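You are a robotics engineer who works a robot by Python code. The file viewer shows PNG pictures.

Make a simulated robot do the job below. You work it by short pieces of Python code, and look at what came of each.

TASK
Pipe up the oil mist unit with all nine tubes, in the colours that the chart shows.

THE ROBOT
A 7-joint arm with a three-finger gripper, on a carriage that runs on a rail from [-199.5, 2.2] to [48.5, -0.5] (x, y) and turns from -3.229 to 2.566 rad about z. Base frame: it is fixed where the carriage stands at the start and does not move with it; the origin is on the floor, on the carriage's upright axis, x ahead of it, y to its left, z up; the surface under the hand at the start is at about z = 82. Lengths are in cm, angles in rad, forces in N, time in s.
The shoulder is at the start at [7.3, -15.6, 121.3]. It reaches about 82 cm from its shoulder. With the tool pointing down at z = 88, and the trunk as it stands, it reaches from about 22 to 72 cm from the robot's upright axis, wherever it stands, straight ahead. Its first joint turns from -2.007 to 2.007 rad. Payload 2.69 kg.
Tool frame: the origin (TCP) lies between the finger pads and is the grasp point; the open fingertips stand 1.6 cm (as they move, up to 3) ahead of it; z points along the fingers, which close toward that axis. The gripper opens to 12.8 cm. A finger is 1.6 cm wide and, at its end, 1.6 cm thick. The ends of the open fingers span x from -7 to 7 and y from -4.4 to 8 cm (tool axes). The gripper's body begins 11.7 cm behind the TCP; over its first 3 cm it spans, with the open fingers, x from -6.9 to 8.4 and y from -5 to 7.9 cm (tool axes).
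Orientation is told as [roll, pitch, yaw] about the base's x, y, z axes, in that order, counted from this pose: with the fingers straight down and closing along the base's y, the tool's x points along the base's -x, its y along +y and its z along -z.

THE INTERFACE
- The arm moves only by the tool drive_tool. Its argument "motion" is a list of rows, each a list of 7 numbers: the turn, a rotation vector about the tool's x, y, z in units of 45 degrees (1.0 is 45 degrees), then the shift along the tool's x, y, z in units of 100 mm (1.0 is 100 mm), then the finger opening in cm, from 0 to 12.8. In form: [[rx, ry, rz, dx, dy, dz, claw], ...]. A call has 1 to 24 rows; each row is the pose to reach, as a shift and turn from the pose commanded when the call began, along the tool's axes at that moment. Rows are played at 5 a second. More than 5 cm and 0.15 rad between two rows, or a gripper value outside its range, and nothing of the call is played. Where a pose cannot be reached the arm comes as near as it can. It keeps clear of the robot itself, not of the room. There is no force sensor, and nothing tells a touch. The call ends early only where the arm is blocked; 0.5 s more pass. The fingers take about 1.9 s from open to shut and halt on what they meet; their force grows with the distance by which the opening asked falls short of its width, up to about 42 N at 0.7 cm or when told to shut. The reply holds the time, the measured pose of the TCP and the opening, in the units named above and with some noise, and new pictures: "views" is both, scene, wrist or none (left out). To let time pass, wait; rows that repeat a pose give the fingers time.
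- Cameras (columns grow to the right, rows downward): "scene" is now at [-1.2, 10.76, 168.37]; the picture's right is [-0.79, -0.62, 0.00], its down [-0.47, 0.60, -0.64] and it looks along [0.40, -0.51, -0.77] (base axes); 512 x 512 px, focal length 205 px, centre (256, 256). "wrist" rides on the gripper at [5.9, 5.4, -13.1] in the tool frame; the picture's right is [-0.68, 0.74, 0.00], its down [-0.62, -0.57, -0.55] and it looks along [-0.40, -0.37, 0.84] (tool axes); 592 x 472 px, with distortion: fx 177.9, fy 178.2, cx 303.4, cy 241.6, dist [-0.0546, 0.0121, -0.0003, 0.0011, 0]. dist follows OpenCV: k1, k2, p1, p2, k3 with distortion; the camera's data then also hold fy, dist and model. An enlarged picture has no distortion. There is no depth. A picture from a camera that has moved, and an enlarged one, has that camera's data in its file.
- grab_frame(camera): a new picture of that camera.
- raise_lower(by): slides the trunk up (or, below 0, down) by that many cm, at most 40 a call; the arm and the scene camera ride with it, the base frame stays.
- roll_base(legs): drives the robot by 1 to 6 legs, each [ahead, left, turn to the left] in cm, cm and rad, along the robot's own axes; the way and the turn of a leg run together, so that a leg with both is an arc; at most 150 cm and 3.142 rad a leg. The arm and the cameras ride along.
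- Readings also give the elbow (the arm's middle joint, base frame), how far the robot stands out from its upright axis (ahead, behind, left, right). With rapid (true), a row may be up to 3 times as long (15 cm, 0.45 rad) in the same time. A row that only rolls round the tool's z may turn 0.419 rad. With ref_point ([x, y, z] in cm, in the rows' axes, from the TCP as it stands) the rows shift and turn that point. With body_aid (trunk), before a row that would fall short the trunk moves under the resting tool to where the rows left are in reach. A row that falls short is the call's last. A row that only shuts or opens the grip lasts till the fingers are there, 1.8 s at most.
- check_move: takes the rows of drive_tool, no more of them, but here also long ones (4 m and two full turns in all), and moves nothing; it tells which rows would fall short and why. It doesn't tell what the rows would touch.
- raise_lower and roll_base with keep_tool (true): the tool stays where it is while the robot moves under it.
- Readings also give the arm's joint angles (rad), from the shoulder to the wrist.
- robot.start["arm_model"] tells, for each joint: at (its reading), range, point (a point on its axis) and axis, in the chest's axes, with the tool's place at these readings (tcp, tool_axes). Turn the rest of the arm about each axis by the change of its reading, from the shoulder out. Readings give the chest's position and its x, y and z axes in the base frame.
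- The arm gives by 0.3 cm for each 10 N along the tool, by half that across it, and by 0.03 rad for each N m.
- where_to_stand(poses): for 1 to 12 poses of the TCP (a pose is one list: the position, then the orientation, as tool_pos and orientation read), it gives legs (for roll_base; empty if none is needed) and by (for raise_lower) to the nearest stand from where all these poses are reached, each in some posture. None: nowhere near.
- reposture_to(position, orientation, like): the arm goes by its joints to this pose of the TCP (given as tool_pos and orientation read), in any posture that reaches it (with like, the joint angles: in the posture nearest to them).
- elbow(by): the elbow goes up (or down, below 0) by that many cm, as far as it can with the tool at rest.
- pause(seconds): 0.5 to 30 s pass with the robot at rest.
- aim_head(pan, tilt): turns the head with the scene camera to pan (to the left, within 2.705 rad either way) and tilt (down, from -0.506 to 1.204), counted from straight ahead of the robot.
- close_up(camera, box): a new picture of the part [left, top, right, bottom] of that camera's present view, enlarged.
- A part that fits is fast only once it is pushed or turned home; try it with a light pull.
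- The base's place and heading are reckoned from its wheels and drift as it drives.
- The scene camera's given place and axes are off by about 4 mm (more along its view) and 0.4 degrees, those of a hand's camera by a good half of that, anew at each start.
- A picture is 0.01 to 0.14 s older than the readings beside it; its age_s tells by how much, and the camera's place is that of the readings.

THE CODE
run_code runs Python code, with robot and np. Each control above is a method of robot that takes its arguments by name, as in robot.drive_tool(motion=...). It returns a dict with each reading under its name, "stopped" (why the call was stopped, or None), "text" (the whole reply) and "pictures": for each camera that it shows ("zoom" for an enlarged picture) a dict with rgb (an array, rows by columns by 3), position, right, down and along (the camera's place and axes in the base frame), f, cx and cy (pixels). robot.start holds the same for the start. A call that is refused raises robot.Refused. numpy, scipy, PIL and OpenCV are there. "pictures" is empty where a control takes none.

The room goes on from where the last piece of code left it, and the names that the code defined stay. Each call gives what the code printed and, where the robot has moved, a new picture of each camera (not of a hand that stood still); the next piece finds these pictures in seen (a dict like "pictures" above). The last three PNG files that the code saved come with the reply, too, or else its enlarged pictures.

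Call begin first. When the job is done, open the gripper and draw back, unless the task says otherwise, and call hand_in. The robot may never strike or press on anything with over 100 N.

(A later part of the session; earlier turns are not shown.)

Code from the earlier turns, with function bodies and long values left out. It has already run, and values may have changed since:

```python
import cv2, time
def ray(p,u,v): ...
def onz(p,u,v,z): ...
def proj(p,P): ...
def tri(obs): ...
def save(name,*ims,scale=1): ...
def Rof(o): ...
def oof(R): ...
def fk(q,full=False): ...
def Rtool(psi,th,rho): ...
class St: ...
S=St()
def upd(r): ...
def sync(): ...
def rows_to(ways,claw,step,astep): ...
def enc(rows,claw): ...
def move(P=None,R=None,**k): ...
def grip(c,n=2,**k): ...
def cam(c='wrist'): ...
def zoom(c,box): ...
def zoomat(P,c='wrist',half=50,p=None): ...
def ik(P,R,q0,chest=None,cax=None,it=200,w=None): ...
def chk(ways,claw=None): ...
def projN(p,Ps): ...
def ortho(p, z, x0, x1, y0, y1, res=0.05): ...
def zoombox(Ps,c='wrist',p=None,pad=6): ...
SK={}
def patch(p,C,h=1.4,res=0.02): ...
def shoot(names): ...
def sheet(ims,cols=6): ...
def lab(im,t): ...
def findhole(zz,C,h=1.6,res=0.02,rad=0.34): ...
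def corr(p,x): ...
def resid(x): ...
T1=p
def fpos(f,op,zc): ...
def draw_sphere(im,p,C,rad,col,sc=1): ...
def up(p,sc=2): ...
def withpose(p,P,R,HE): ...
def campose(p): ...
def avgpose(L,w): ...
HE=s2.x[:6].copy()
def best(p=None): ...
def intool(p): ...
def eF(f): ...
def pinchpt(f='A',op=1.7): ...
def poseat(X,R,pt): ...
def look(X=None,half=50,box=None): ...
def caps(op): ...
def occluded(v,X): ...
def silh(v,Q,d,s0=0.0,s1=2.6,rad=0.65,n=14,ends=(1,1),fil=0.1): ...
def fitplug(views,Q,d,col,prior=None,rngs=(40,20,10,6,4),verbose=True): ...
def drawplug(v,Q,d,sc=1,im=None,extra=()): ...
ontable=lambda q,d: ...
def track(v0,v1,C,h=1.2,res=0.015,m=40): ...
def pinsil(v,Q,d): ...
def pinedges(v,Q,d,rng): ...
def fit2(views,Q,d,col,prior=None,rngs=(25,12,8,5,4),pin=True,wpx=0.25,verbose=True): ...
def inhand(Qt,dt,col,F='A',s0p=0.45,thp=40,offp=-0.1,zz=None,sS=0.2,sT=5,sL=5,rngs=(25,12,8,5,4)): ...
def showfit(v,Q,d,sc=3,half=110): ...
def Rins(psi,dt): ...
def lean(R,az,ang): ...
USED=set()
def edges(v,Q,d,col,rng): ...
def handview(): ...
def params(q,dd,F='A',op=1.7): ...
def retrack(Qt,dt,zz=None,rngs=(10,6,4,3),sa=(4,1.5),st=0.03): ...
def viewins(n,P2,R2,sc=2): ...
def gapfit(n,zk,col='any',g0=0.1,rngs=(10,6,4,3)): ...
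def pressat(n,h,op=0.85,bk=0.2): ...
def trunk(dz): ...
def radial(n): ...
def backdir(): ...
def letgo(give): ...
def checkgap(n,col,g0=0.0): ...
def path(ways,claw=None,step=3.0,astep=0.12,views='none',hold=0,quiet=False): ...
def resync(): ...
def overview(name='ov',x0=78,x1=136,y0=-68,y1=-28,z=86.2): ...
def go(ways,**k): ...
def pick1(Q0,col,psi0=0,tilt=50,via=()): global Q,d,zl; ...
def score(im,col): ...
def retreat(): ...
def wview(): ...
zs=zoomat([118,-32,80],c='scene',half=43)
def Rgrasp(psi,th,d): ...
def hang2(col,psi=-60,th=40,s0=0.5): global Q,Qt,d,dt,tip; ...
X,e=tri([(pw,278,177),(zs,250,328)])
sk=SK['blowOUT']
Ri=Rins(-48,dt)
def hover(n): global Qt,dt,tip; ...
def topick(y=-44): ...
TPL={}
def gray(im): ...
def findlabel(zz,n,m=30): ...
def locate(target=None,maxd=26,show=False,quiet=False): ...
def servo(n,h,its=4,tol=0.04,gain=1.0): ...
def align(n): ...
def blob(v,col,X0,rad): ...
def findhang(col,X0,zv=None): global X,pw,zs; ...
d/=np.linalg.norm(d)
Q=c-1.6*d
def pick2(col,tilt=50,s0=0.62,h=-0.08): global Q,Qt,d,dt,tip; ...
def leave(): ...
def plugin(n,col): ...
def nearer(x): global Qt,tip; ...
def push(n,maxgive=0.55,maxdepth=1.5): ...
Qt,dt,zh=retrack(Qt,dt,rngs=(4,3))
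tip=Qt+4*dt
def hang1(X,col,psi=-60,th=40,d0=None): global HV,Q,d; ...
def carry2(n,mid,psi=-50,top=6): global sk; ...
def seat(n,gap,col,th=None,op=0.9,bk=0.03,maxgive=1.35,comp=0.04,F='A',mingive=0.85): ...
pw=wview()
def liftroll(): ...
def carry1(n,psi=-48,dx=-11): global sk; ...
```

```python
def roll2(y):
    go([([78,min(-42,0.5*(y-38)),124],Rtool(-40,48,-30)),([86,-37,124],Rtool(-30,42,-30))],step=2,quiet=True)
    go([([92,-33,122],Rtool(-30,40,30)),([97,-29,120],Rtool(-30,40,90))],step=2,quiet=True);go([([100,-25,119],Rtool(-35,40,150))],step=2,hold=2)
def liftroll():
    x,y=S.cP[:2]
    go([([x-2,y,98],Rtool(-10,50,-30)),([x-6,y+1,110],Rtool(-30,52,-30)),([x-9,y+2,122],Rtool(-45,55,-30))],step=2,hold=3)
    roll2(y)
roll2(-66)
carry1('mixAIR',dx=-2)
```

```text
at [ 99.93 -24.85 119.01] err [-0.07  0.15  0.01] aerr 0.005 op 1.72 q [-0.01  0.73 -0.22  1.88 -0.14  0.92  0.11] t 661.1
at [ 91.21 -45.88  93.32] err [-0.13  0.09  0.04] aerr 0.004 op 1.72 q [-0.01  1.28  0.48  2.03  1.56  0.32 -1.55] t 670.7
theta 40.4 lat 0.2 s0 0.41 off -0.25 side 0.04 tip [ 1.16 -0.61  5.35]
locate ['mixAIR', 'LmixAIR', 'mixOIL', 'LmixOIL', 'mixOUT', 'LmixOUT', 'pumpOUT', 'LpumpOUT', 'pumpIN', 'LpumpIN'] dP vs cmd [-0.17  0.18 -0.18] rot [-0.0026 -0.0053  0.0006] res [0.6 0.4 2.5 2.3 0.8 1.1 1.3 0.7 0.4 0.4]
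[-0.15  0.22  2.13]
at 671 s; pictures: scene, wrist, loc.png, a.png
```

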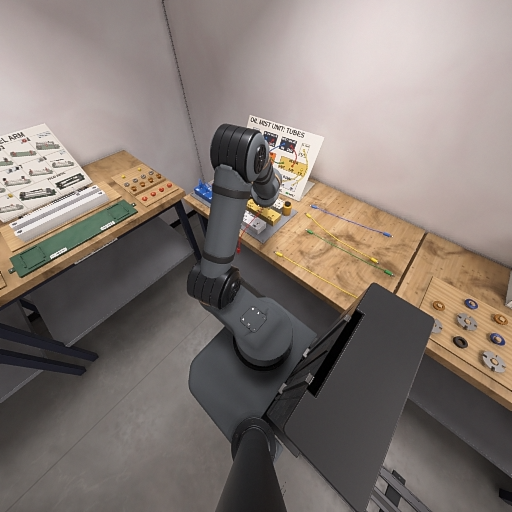

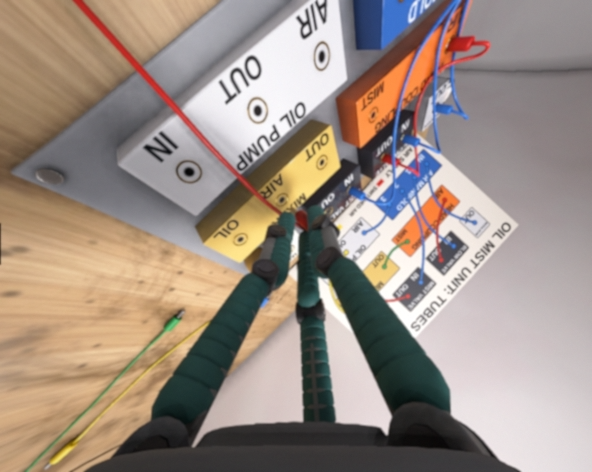

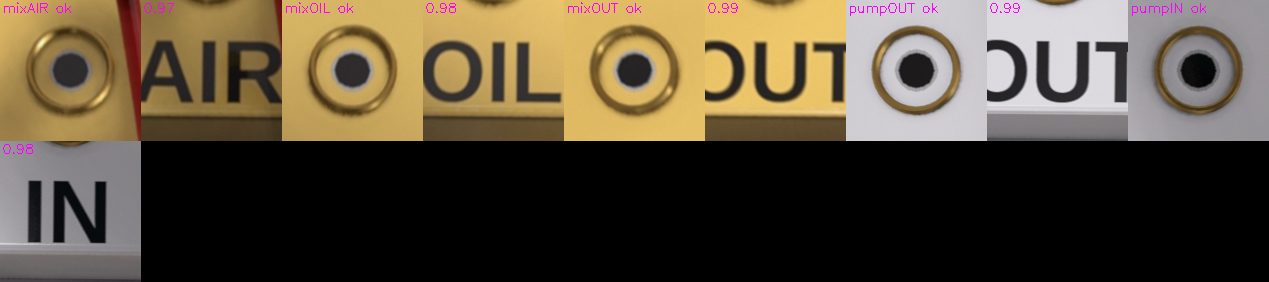

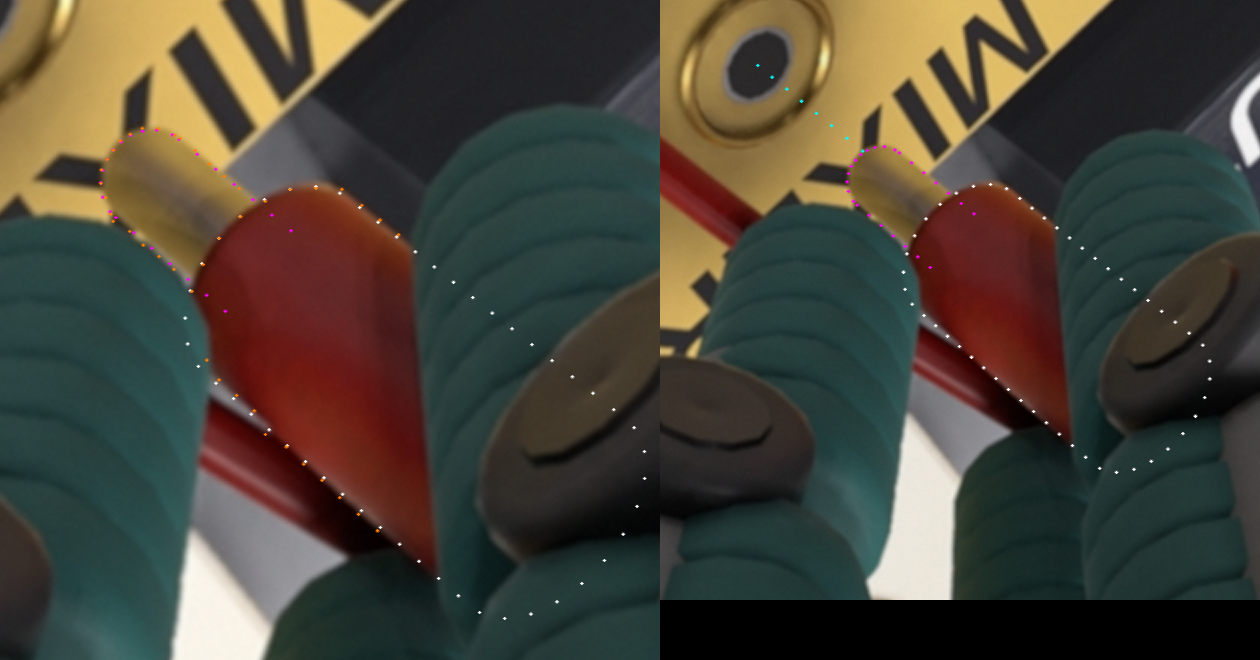

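```python
USED.add('mixOIL');t_=TPL.pop('mixOIL');P2,R2,ob=locate('mixAIR');USED.discard('mixOIL');TPL['mixOIL']=t_
zz=withpose(zoomat(SK['mixOIL'],p=withpose(cam(),P2,R2,HE)),P2,R2,HE);W=findhole(zz,SK['mixOIL'])[0];print(W-SK['mixOIL']);SK['mixOIL']=W
plugin('mixAIR','red')
```

```text
locate ['mixAIR', 'LmixAIR', 'mixOUT', 'LmixOUT', 'pumpOUT', 'LpumpOUT', 'pumpIN', 'LpumpIN', 'pumpAIR', 'LpumpAIR'] dP vs cmd [-0.16  0.22 -0.14] rot [-0.0027 -0.0028  0.0003] res [0.4 0.5 1.  1.2 1.  0.3 0.7 0.8 0.6 0.3]
[-0.14451925  0.01003544  0.        ]
  servo 1.1 err [-0.01 -0.01 -0.02] axis [0.  0.6] 10 True its 2
  servo 0.6 err [-0.01 -0.01  0.09] axis [0.1 0.6] 10 True its 1
  tip [-0.02  0.01  0.44] want 0.44 give -0.04 1.72 9
  tip [0.12 0.   0.2 ] want 0.19 give -0.06 1.72 9
  tip [-0.1   0.    0.19] want 0.19 give -0.27 1.72 9
  tip [-0.01 -0.05  0.16] want 0.19 give -0.16 1.72 9
  tip [ 0.04  0.02 -0.09] want -0.06 give -0.16 1.72 9
  tip [ 0.01  0.02 -0.21] want -0.31 give 0.09 1.72 9
  tip [-0.01  0.05 -0.34] want -0.56 give 0.12 1.72 9
  tip [-0.01  0.04 -0.66] want -0.81 give -0.06 1.72 9
  tip [-0.01  0.04 -0.74] want -1.11 give 0.29 1.72 9
  tip [-0.    0.04 -0.81] want -1.41 give 0.48 1.72 9
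  press start err [-0.05 -0.03 -0.09] 9
  pinch bk 0.04 side 0.06 h 3.94 give 0.06 0.91 9
  pinch bk 0.00 side 0.11 h 3.75 give 0.06 0.91 9
  pinch bk 0.03 side 0.17 h 3.72 give 0.35 0.91 9
  pinch bk 0.03 side 0.15 h 3.71 give 0.59 0.91 9
  pinch bk 0.16 side 0.03 h 3.62 give 0.71 0.91 9
  pinch bk 0.24 side 0.02 h 3.57 give 0.82 0.91 9
  pinch bk 0.21 side 0.05 h 3.27 give 0.70 0.91 9
  pinch bk 0.27 side 0.05 h 3.18 give 0.80 0.91 9
  pinch bk 0.29 side 0.05 h 3.15 give 0.95 0.93 9
mixAIR gap 0.05 tilt [0.2 0.2]
at 697 s; pictures: scene, wrist, push.png, seat.png, gap.png
```

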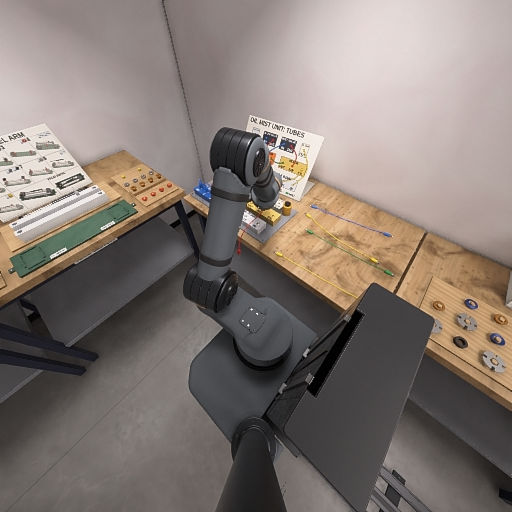

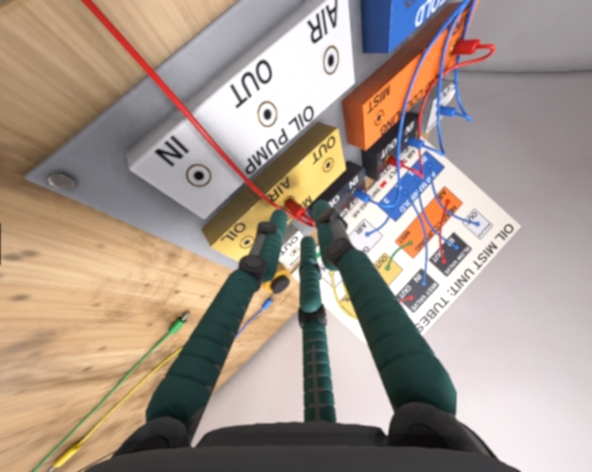

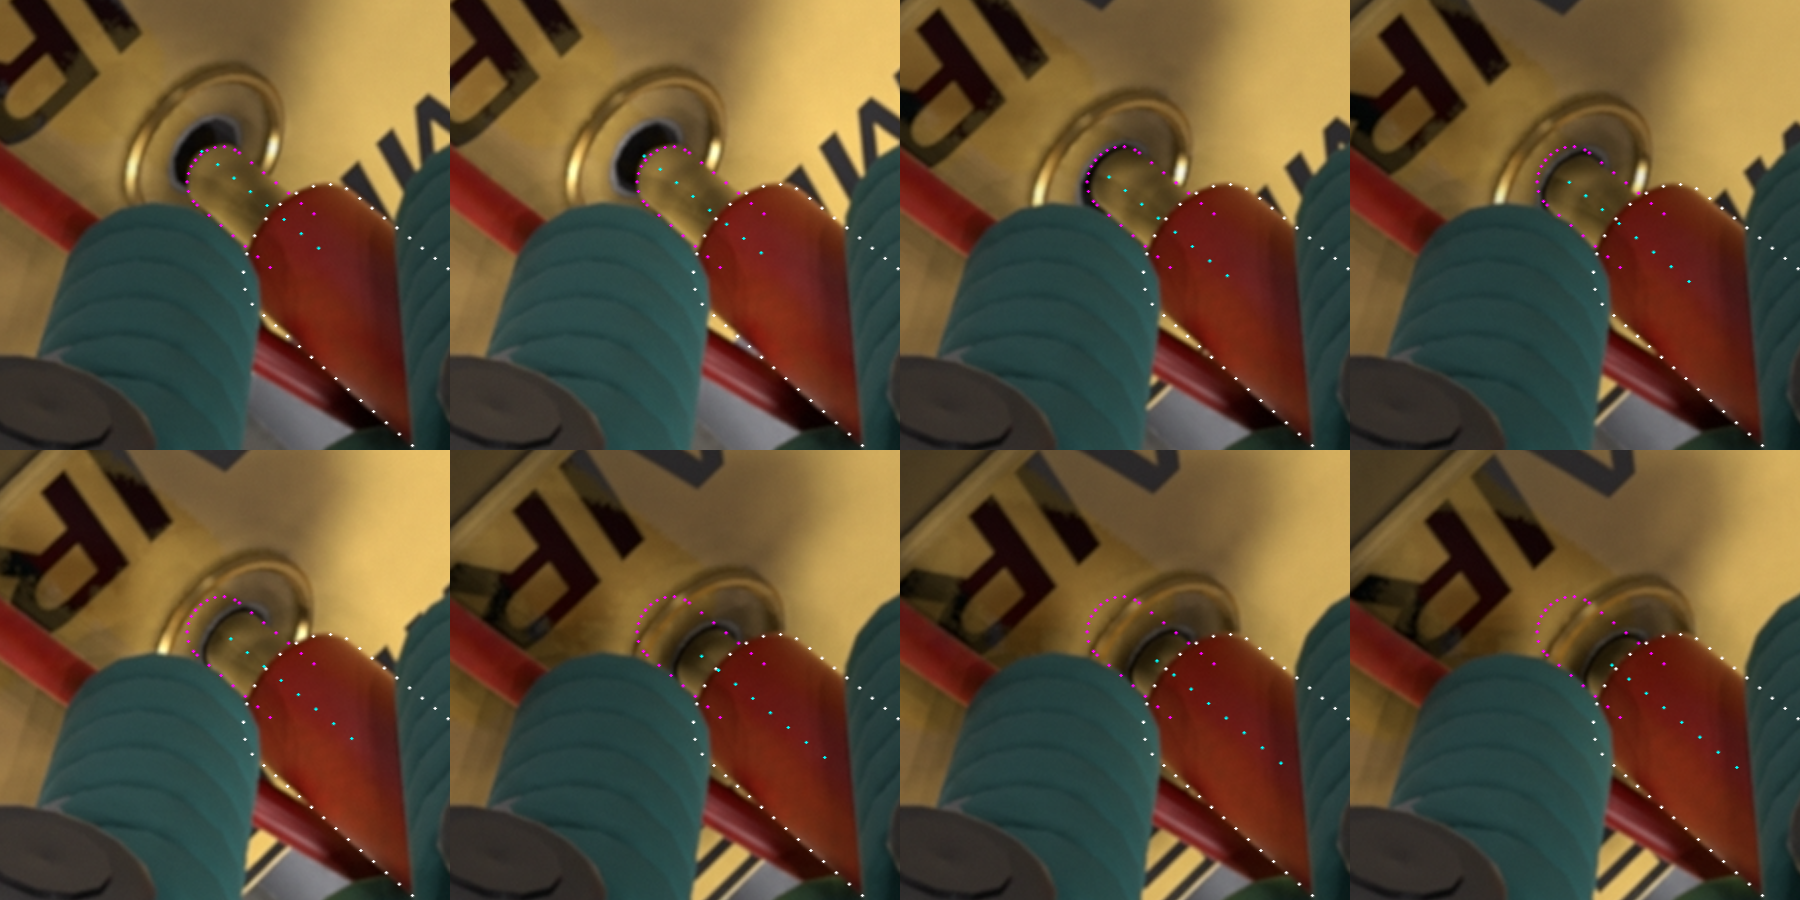

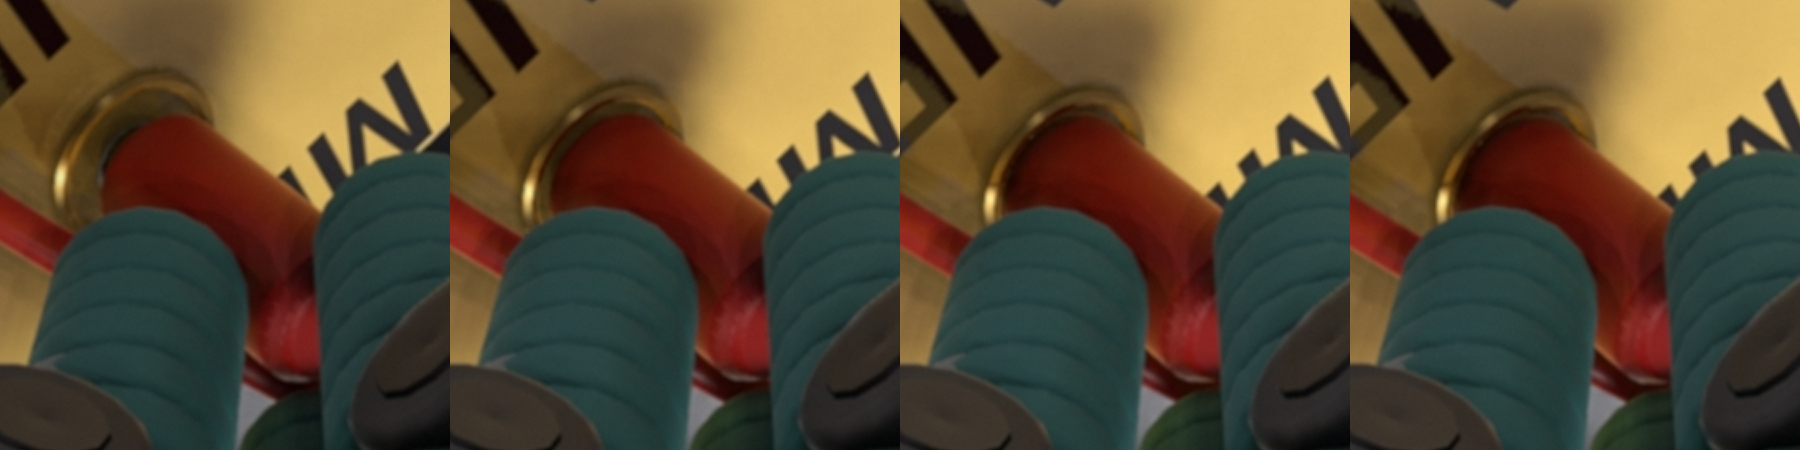

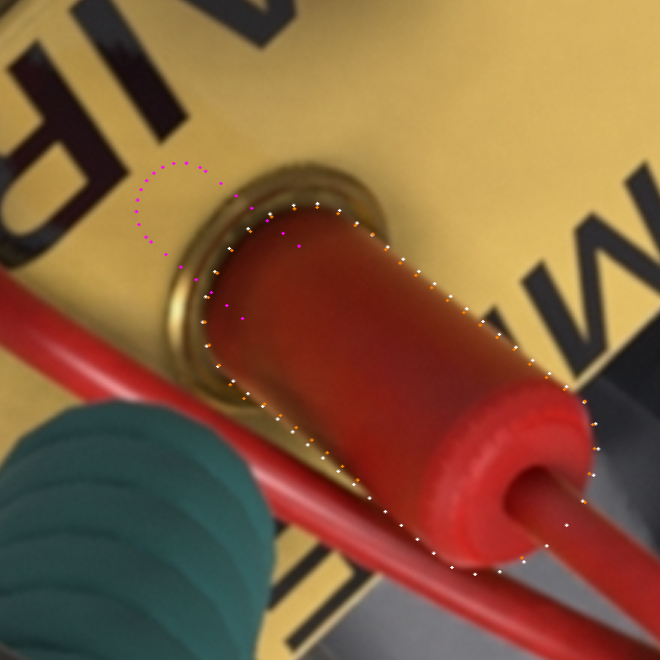

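```python
retreat()
def findhang(col,X0,zv=None,dx=-5):
    global X,pw,zs
    X0=np.array(X0,float);zv=zv or X0[2]+17
    go([([X0[0]+dx,-26,99],Rtool(-55,42,150)),([X0[0]+dx,-19,zv],Rtool(-60,42,150))],claw=3.6,hold=3)
    v1=look(X0,half=70);zs=zoomat(X0,c='scene',half=43)
    a=blob(v1,col,X0,6);b=blob(zs,col,X0,6)
    X,e=tri([(v1,*a),(zs,*b)]);print(X.round(2),e)
    i1=v1['rgb'].copy();i2=zs['rgb'].copy();cv2.circle(i1,(int(a[0]),int(a[1])),4,(255,255,255),-1);cv2.circle(i2,(int(b[0]),int(b[1])),3,(255,255,255),-1);save('b',i1,i2)
    return max(e)<0.5
findhang('red',[91,-28.5,75],dx=-3)
```

```text
at [ 87.9  -18.57  91.93] err [-0.1   0.43 -0.07] aerr 0.006 op 3.55 q [-1.5   2.13  0.44  2.24  0.97 -0.41  0.1 ] t 703.1
[ 91.2  -27.97  74.49] [0.07, 0.07]
at 703 s; pictures: scene, wrist, b.png
```

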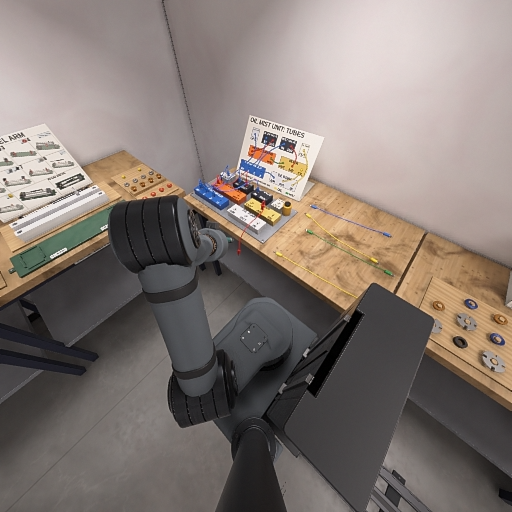

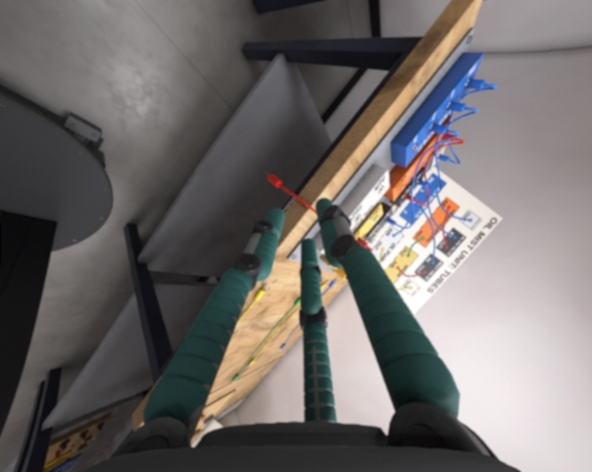

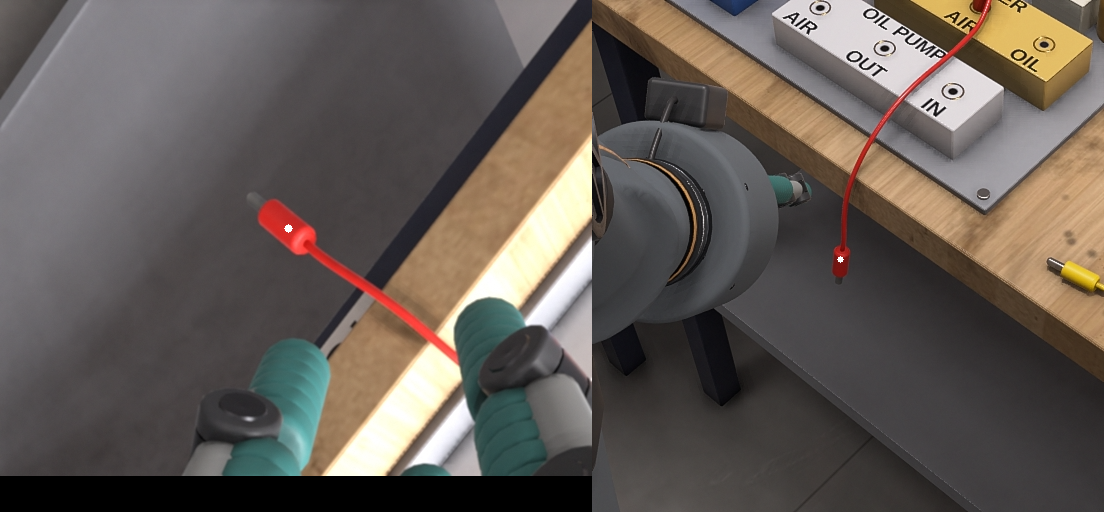

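```python
hang1(X,'red',psi=-72,d0=[0,0.15,-1]);hang2('red',psi=-72,s0=0.55)
```

```text
fit rear [ 91.12 -28.05  75.67] dir [ 0.041  0.123 -0.992] n 57 med px 0.32 bias [-0.2  0.3]
fit rear [ 91.18 -28.73  74.89] dir [ 0.038  0.127 -0.991] n 106 med px 0.35 bias [0.4 0.6]
fit rear [ 91.12 -28.68  74.88] dir [ 0.032  0.147 -0.989] n 53 med px 0.48 bias [-0.7  0.4]
theta 41.4 lat 0.1 s0 0.58 off -0.02 side 0.00
corr [-0.03  0.02 -0.01]
at [ 90.38 -26.56  75.88] err [-0.08  0.19 -0.04] aerr 0.006 op 1.68 q [-1.34  2.13  1.01  1.79  0.81 -0.35  0.34] t 710.5
fit rear [-1.05  0.59  2.12] dir [ 0.59  -0.332  0.736] n 28 med px 0.31 bias [-0.5  0.2]
theta 42.6 lat 0.4 s0 0.50 off -0.06 side -0.01 tip [ 1.31 -0.74  5.06]
fit rear [-1.04  0.58  2.08] dir [ 0.591 -0.326  0.738] n 29 med px 0.38 bias [-0.4  0.2]
theta 42.5 lat 0.7 s0 0.52 off -0.03 side -0.01 tip [ 1.32 -0.72  5.03]
at 711 s; pictures: scene, wrist, c.png, a.png
```

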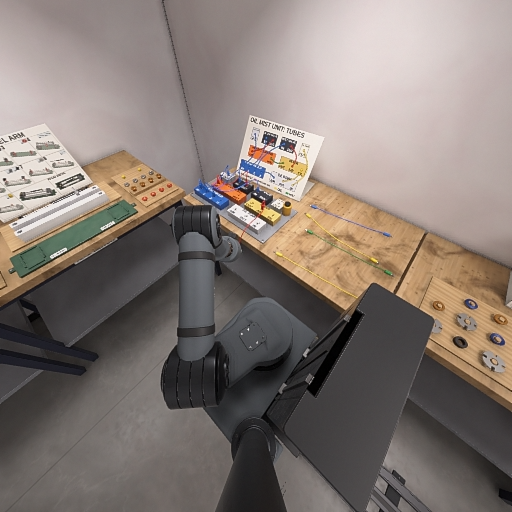

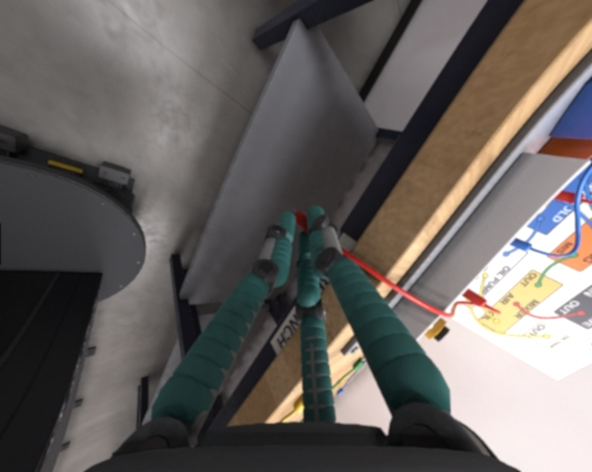

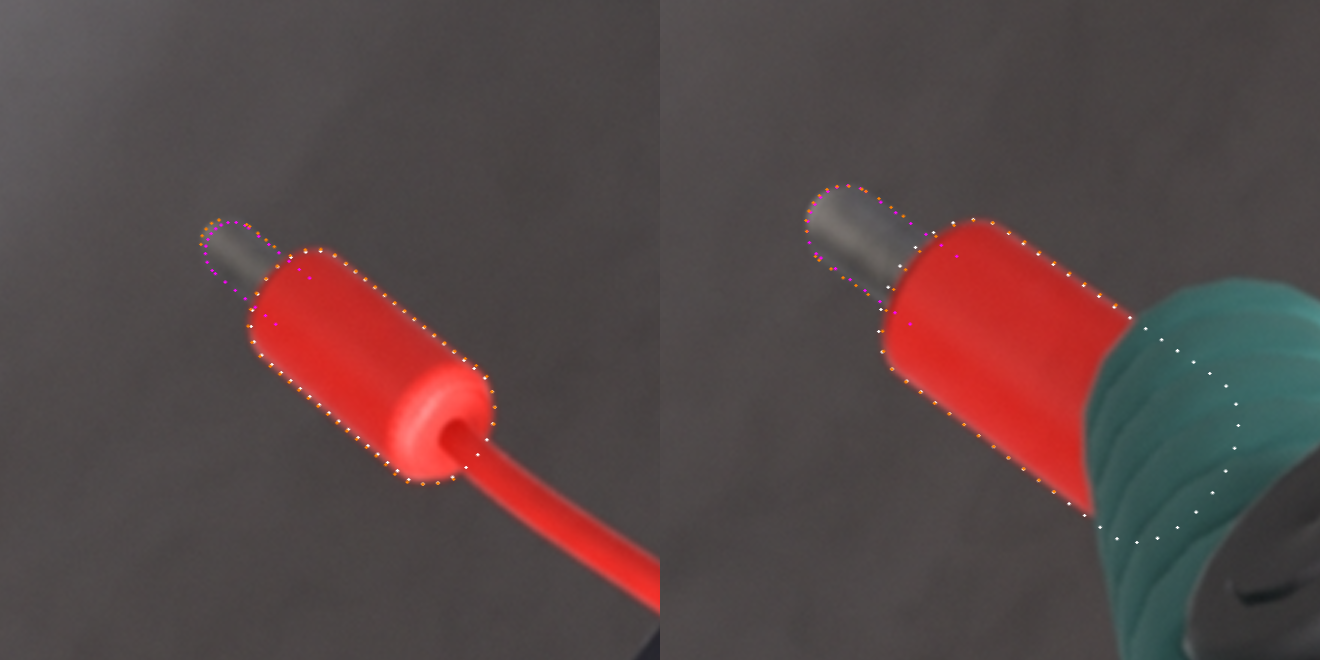

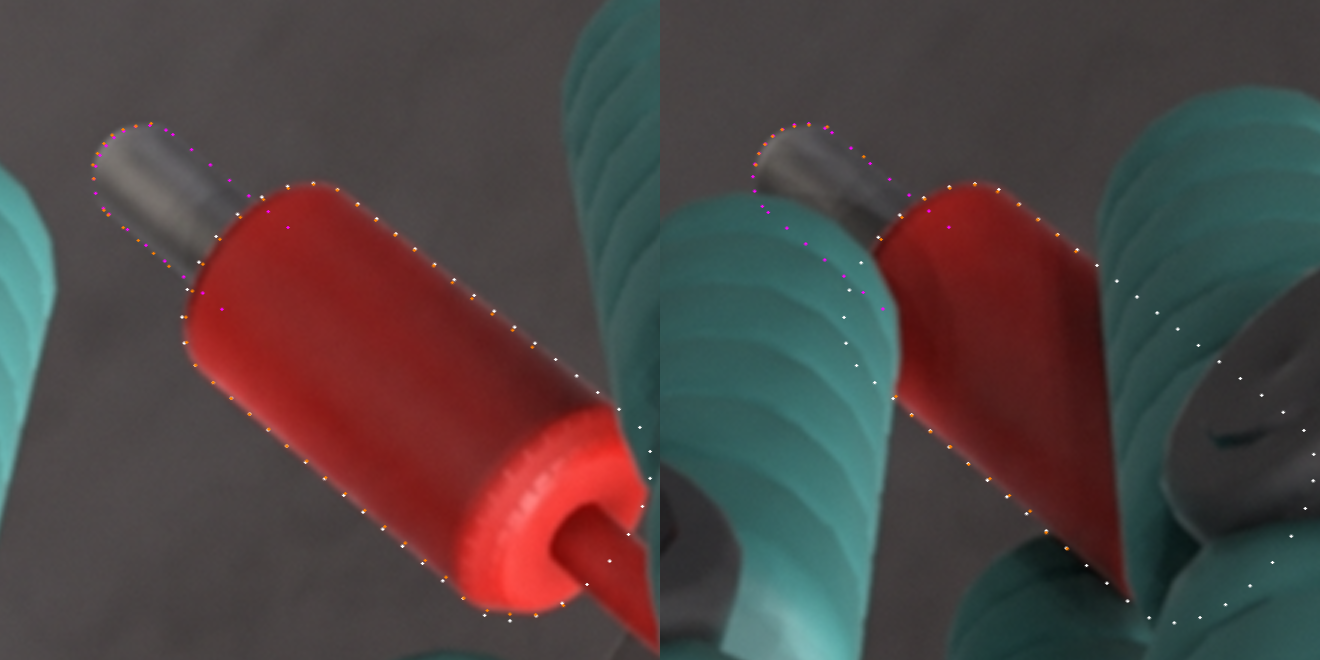

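```python
carry2('mistOUT',[[90,-37,101],[90,-47,102],[94,-53,100]],psi=-52,top=7)
```

```text
at [ 96.34 -54.47  93.06] err [-0.16  0.07 -0.06] aerr 0.004 op 1.68 q [-0.39  1.61  0.94  1.13  0.45  0.47 -0.38] t 721.8
theta 42.7 lat 0.6 s0 0.52 off -0.02 side -0.02 tip [ 1.32 -0.74  5.02]
locate ['mistOUT', 'LmistOUT', 'LmistIN', 'tank', 'Ltank', 'mixOUT', 'LmixOUT', 'LmixAIR', 'LblowOUT'] dP vs cmd [-0.14  0.12 -0.18] rot [-0.0007 -0.0039 -0.0023] res [0.4 0.2 0.4 0.3 0.5 0.4 0.3 0.7 1. ]
[-0.15  0.11  2.13]
at 722 s; pictures: scene, wrist, loc.png, a.png
```

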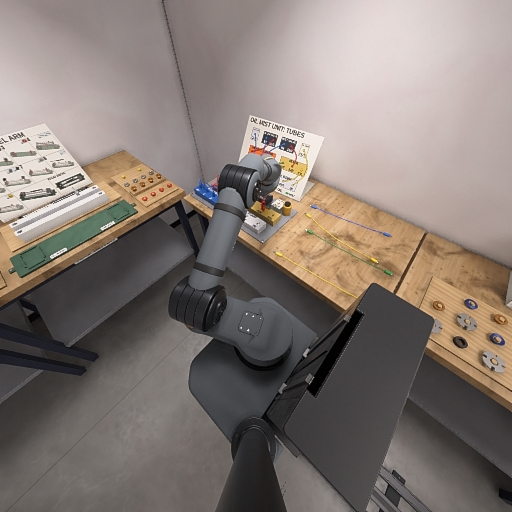

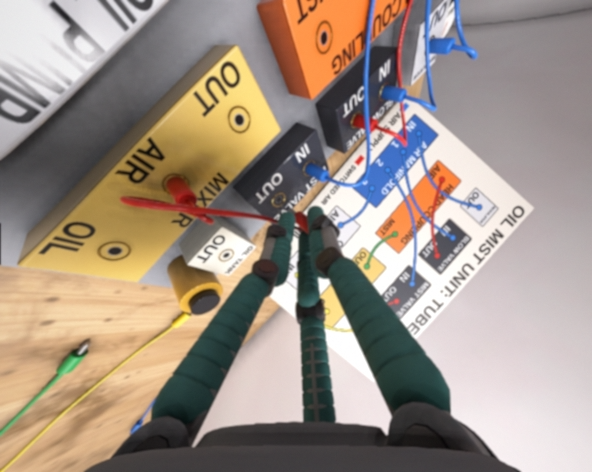

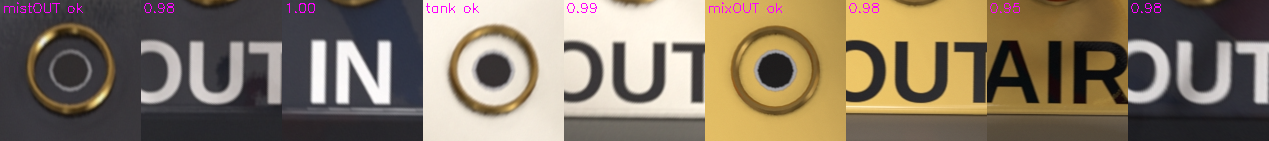

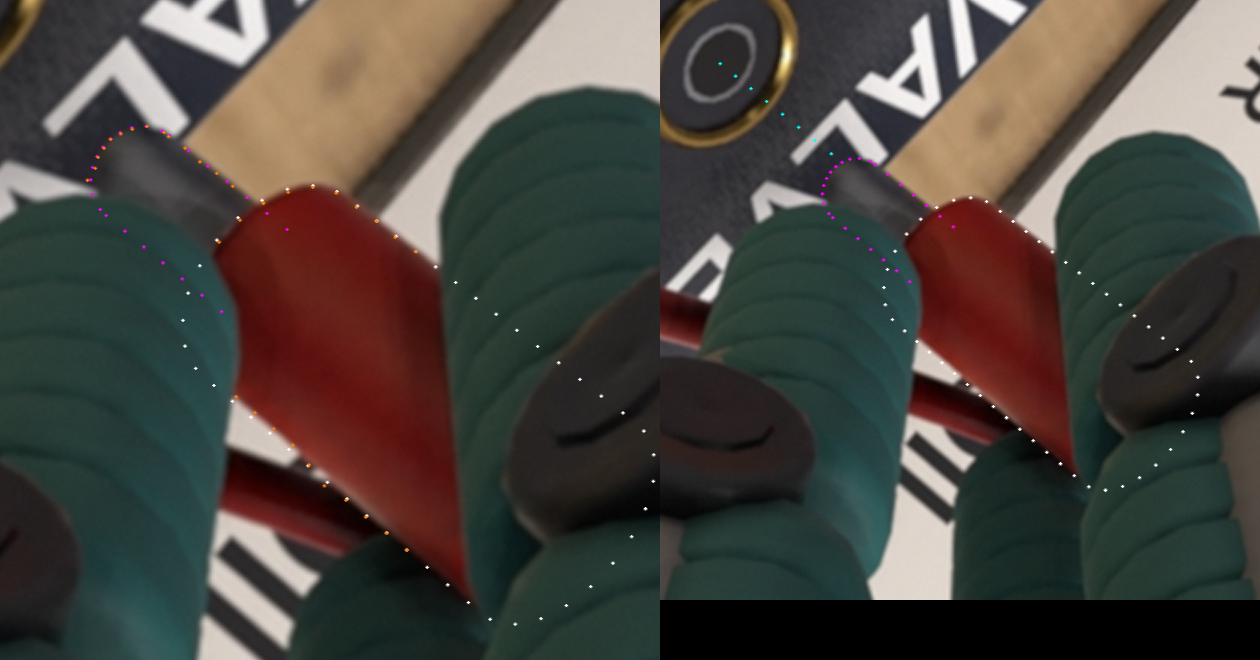

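```python
def plugin(n,col,comp=0.025):
    align(n);dep,want=push(n)
    if dep>-0.66: print('not deep enough');return False
    letgo(min(max(dep-want,0.2),0.75));seat(n,1.47+dep,col,comp=comp);return True
plugin('mistOUT','red')
```

```text
servo 1.1 err [ 0.01 -0.08  0.02] axis [-0.1  0. ] 9 True its 1
  servo 0.6 err [-0.01  0.03  0.01] axis [-0.1  0. ] 9 True its 2
  tip [-0.11 -0.09  0.38] want 0.36 give 0.08 1.68 9
  tip [-0.09  0.08  0.16] want 0.11 give -0.02 1.68 9
  tip [0.04 0.03 0.15] want 0.11 give -0.14 1.68 9
  tip [-0.07  0.06 -0.15] want -0.14 give -0.07 1.68 9
  tip [ 0.02 -0.03 -0.18] want -0.14 give -0.11 1.68 9
  tip [-0.01 -0.01 -0.31] want -0.39 give -0.02 1.68 9
  tip [-0.01 -0.01 -0.43] want -0.64 give 0.26 1.68 9
  tip [-0.01 -0.01 -0.77] want -0.94 give 0.01 1.68 9
  tip [-0.01 -0.01 -0.88] want -1.24 give 0.40 1.68 9
  tip [ 0.01 -0.01 -0.92] want -1.54 give 0.66 1.68 9
  press start err [-0.   -0.01  0.06] 9
  pinch bk 0.12 side 0.03 h 3.96 give -0.01 0.86 9
  pinch bk 0.10 side 0.11 h 3.76 give 0.05 0.86 9
  pinch bk 0.09 side 0.19 h 3.72 give 0.28 0.86 9
  pinch bk 0.08 side 0.10 h 3.69 give 0.54 0.86 9
  pinch bk 0.17 side 0.11 h 3.59 give 0.57 0.86 9
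  pinch bk 0.07 side 0.05 h 3.57 give 0.71 0.86 9
  pinch bk 0.08 side 0.00 h 3.30 give 0.62 0.86 9
  pinch bk 0.17 side -0.03 h 3.13 give 0.69 0.86 9
  pinch bk 0.19 side 0.01 h 3.09 give 0.83 0.89 9
  pinch bk 0.18 side 0.03 h 3.08 give 0.96 0.89 9
mistOUT gap -0.08 tilt [-0.4 -0.1]
at 749 s; pictures: scene, wrist, push.png, seat.png, gap.png
```

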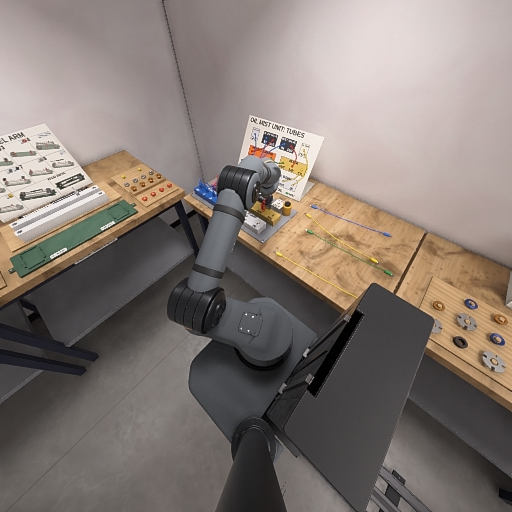

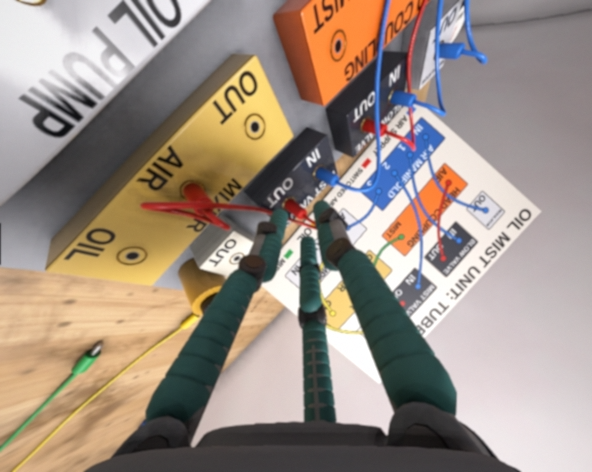

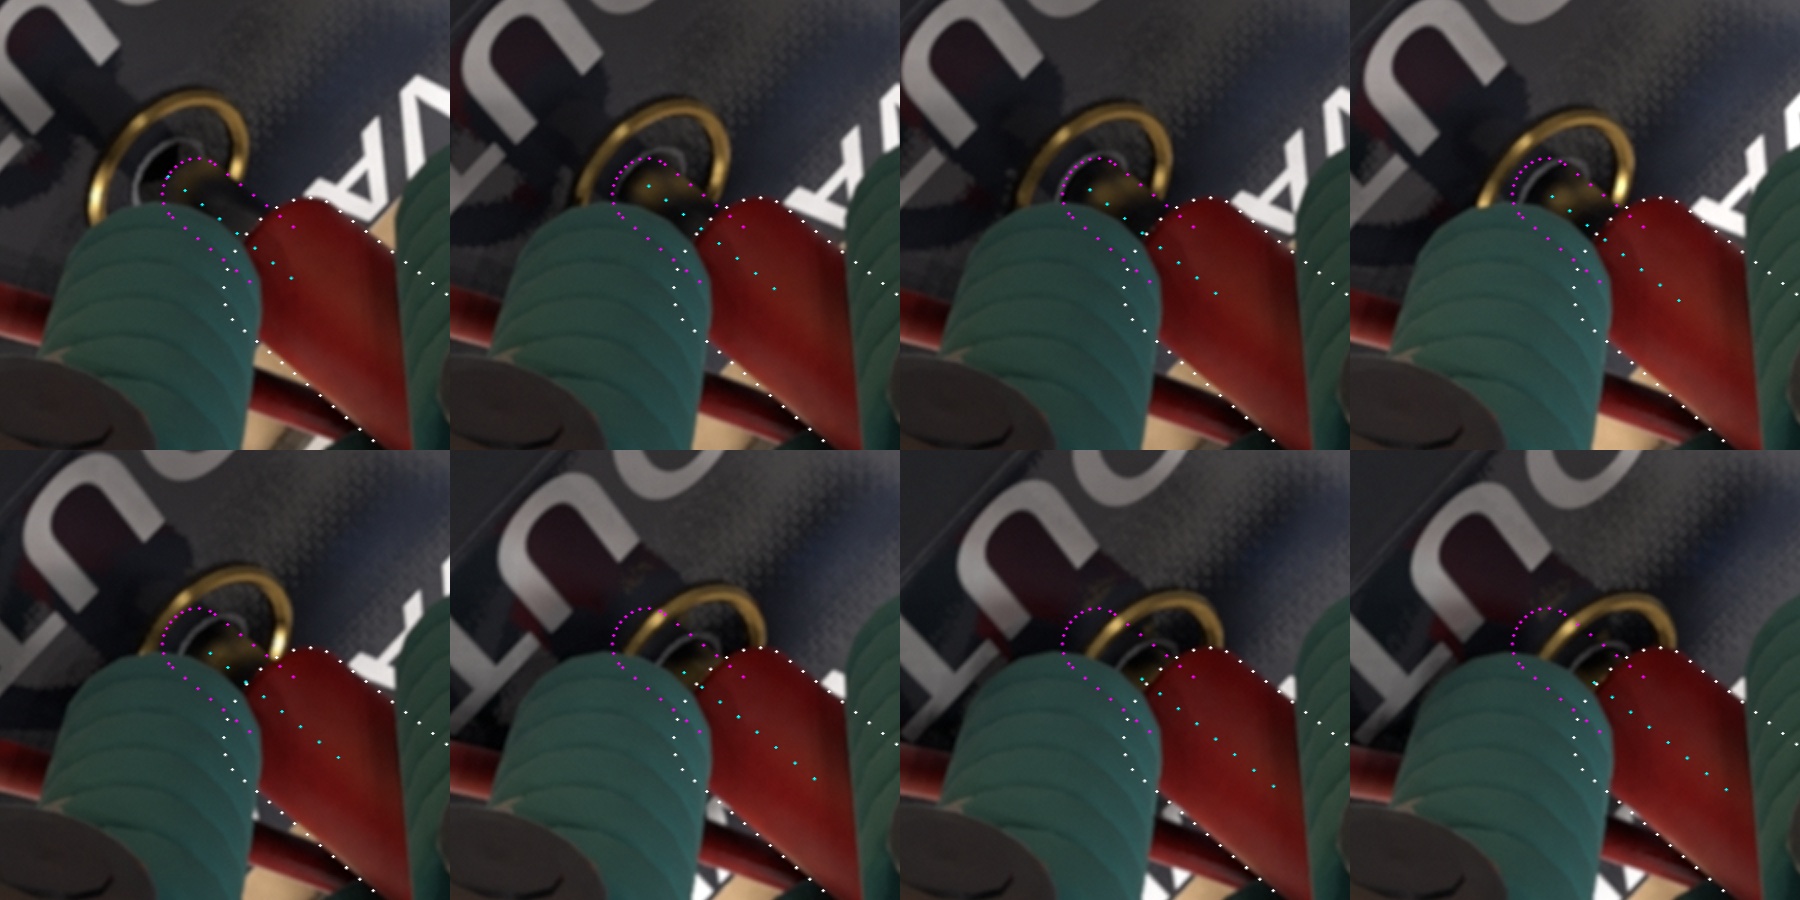

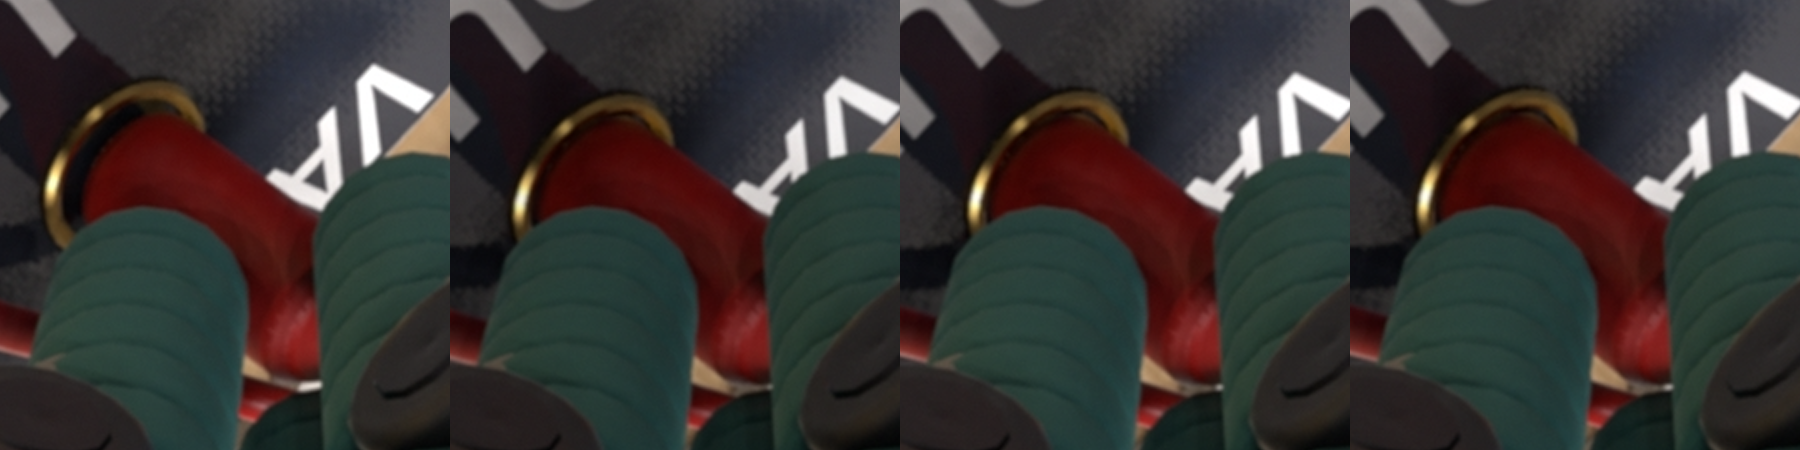

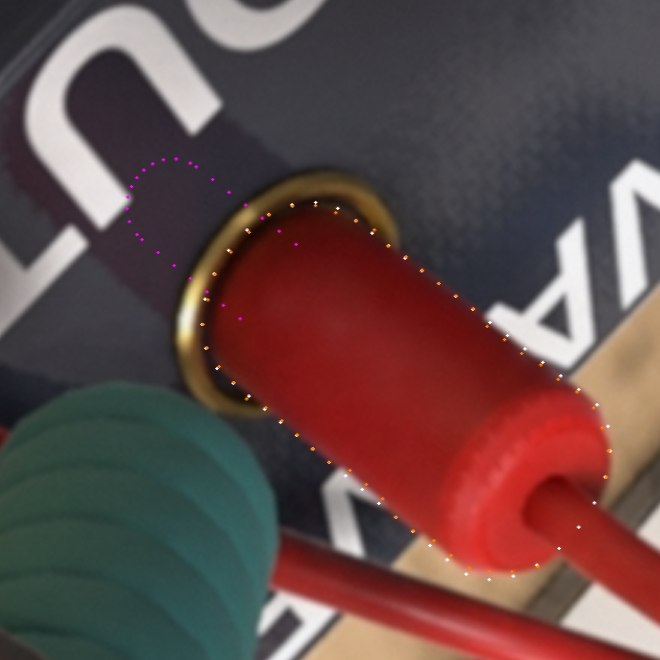

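```python
names=[n for n,v in globals().items() if callable(v) and getattr(v,'__module__',None) in ('__main__',None,'builtins') and not n.startswith('_')]
leave()
go([([100,-44,105],Rtool(-35,30,42))],claw=10,hold=3)
zz=overview('ov1')
```

```text
at [ 99.9  -43.69 104.93] err [-0.1   0.31 -0.07] aerr 0.004 op 10.01 q [-0.16  1.25  0.56  1.2   0.    1.09  1.5 ] t 755.5
at 756 s; pictures: scene, wrist, ov1.png
```

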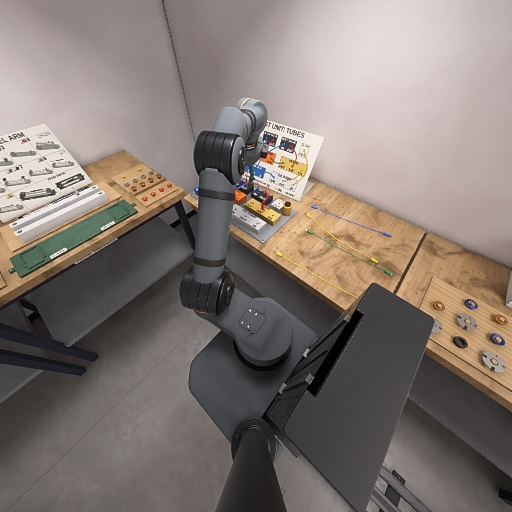

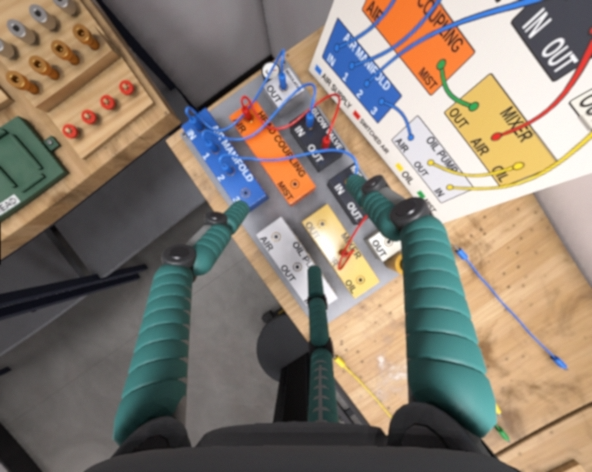

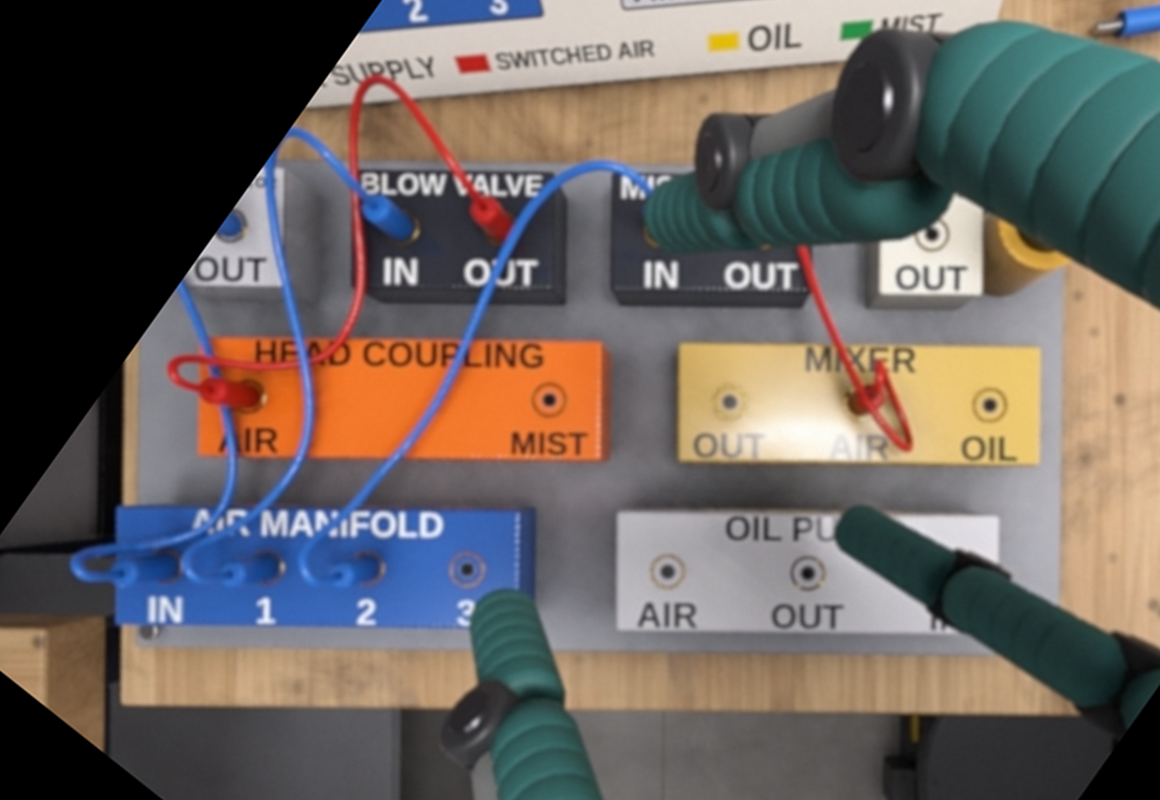

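```python
zs=zoomat([60,-52,82.5],c='scene',half=90);save('a',zs['rgb'])
```

```text
at 756 s; pictures: a.png
```

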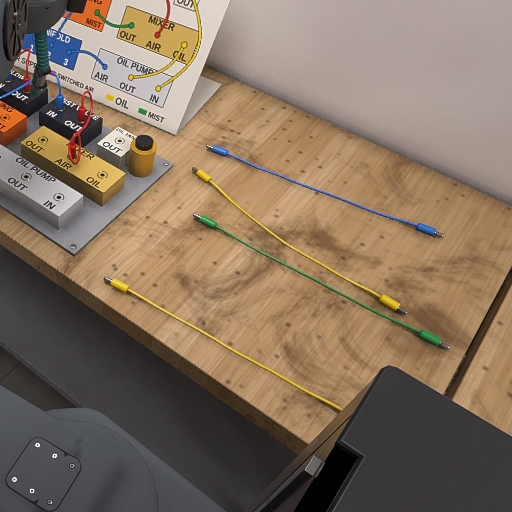

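```python
for nm,uv in dict(blue=(226,153),yb=(210,181),green=(215,225),yf=(128,291)).items(): print(nm,onz(zs,*uv,82.7).round(1))
topick(-48)
pw=wview()
pick1([68.0,-53.8],'green',psi0=0)
print(Q,d)
```

```text
blue [ 75.9 -69.3  82.7]
yb [ 74.3 -61.4  82.7]
green [ 68.4 -53.3  82.7]
yf [ 71.2 -33.9  82.7]
at [ 65.69 -53.51  94.88] err [-0.26  0.29  0.12] aerr 0.003 op 2.6 q [0.66 1.38 1.   1.05 0.13 1.92 0.81] t 760.0
fit rear [ 67.86 -53.57  82.7 ] dir [ 0.999  0.036 -0.002] n 67 med px 0.36 bias [-1.1 -0.4]
[ 67.85928577 -53.57090957  82.69938359] [ 0.99934846  0.03606082 -0.00150973]
at 760 s; pictures: scene, wrist, a.png
```

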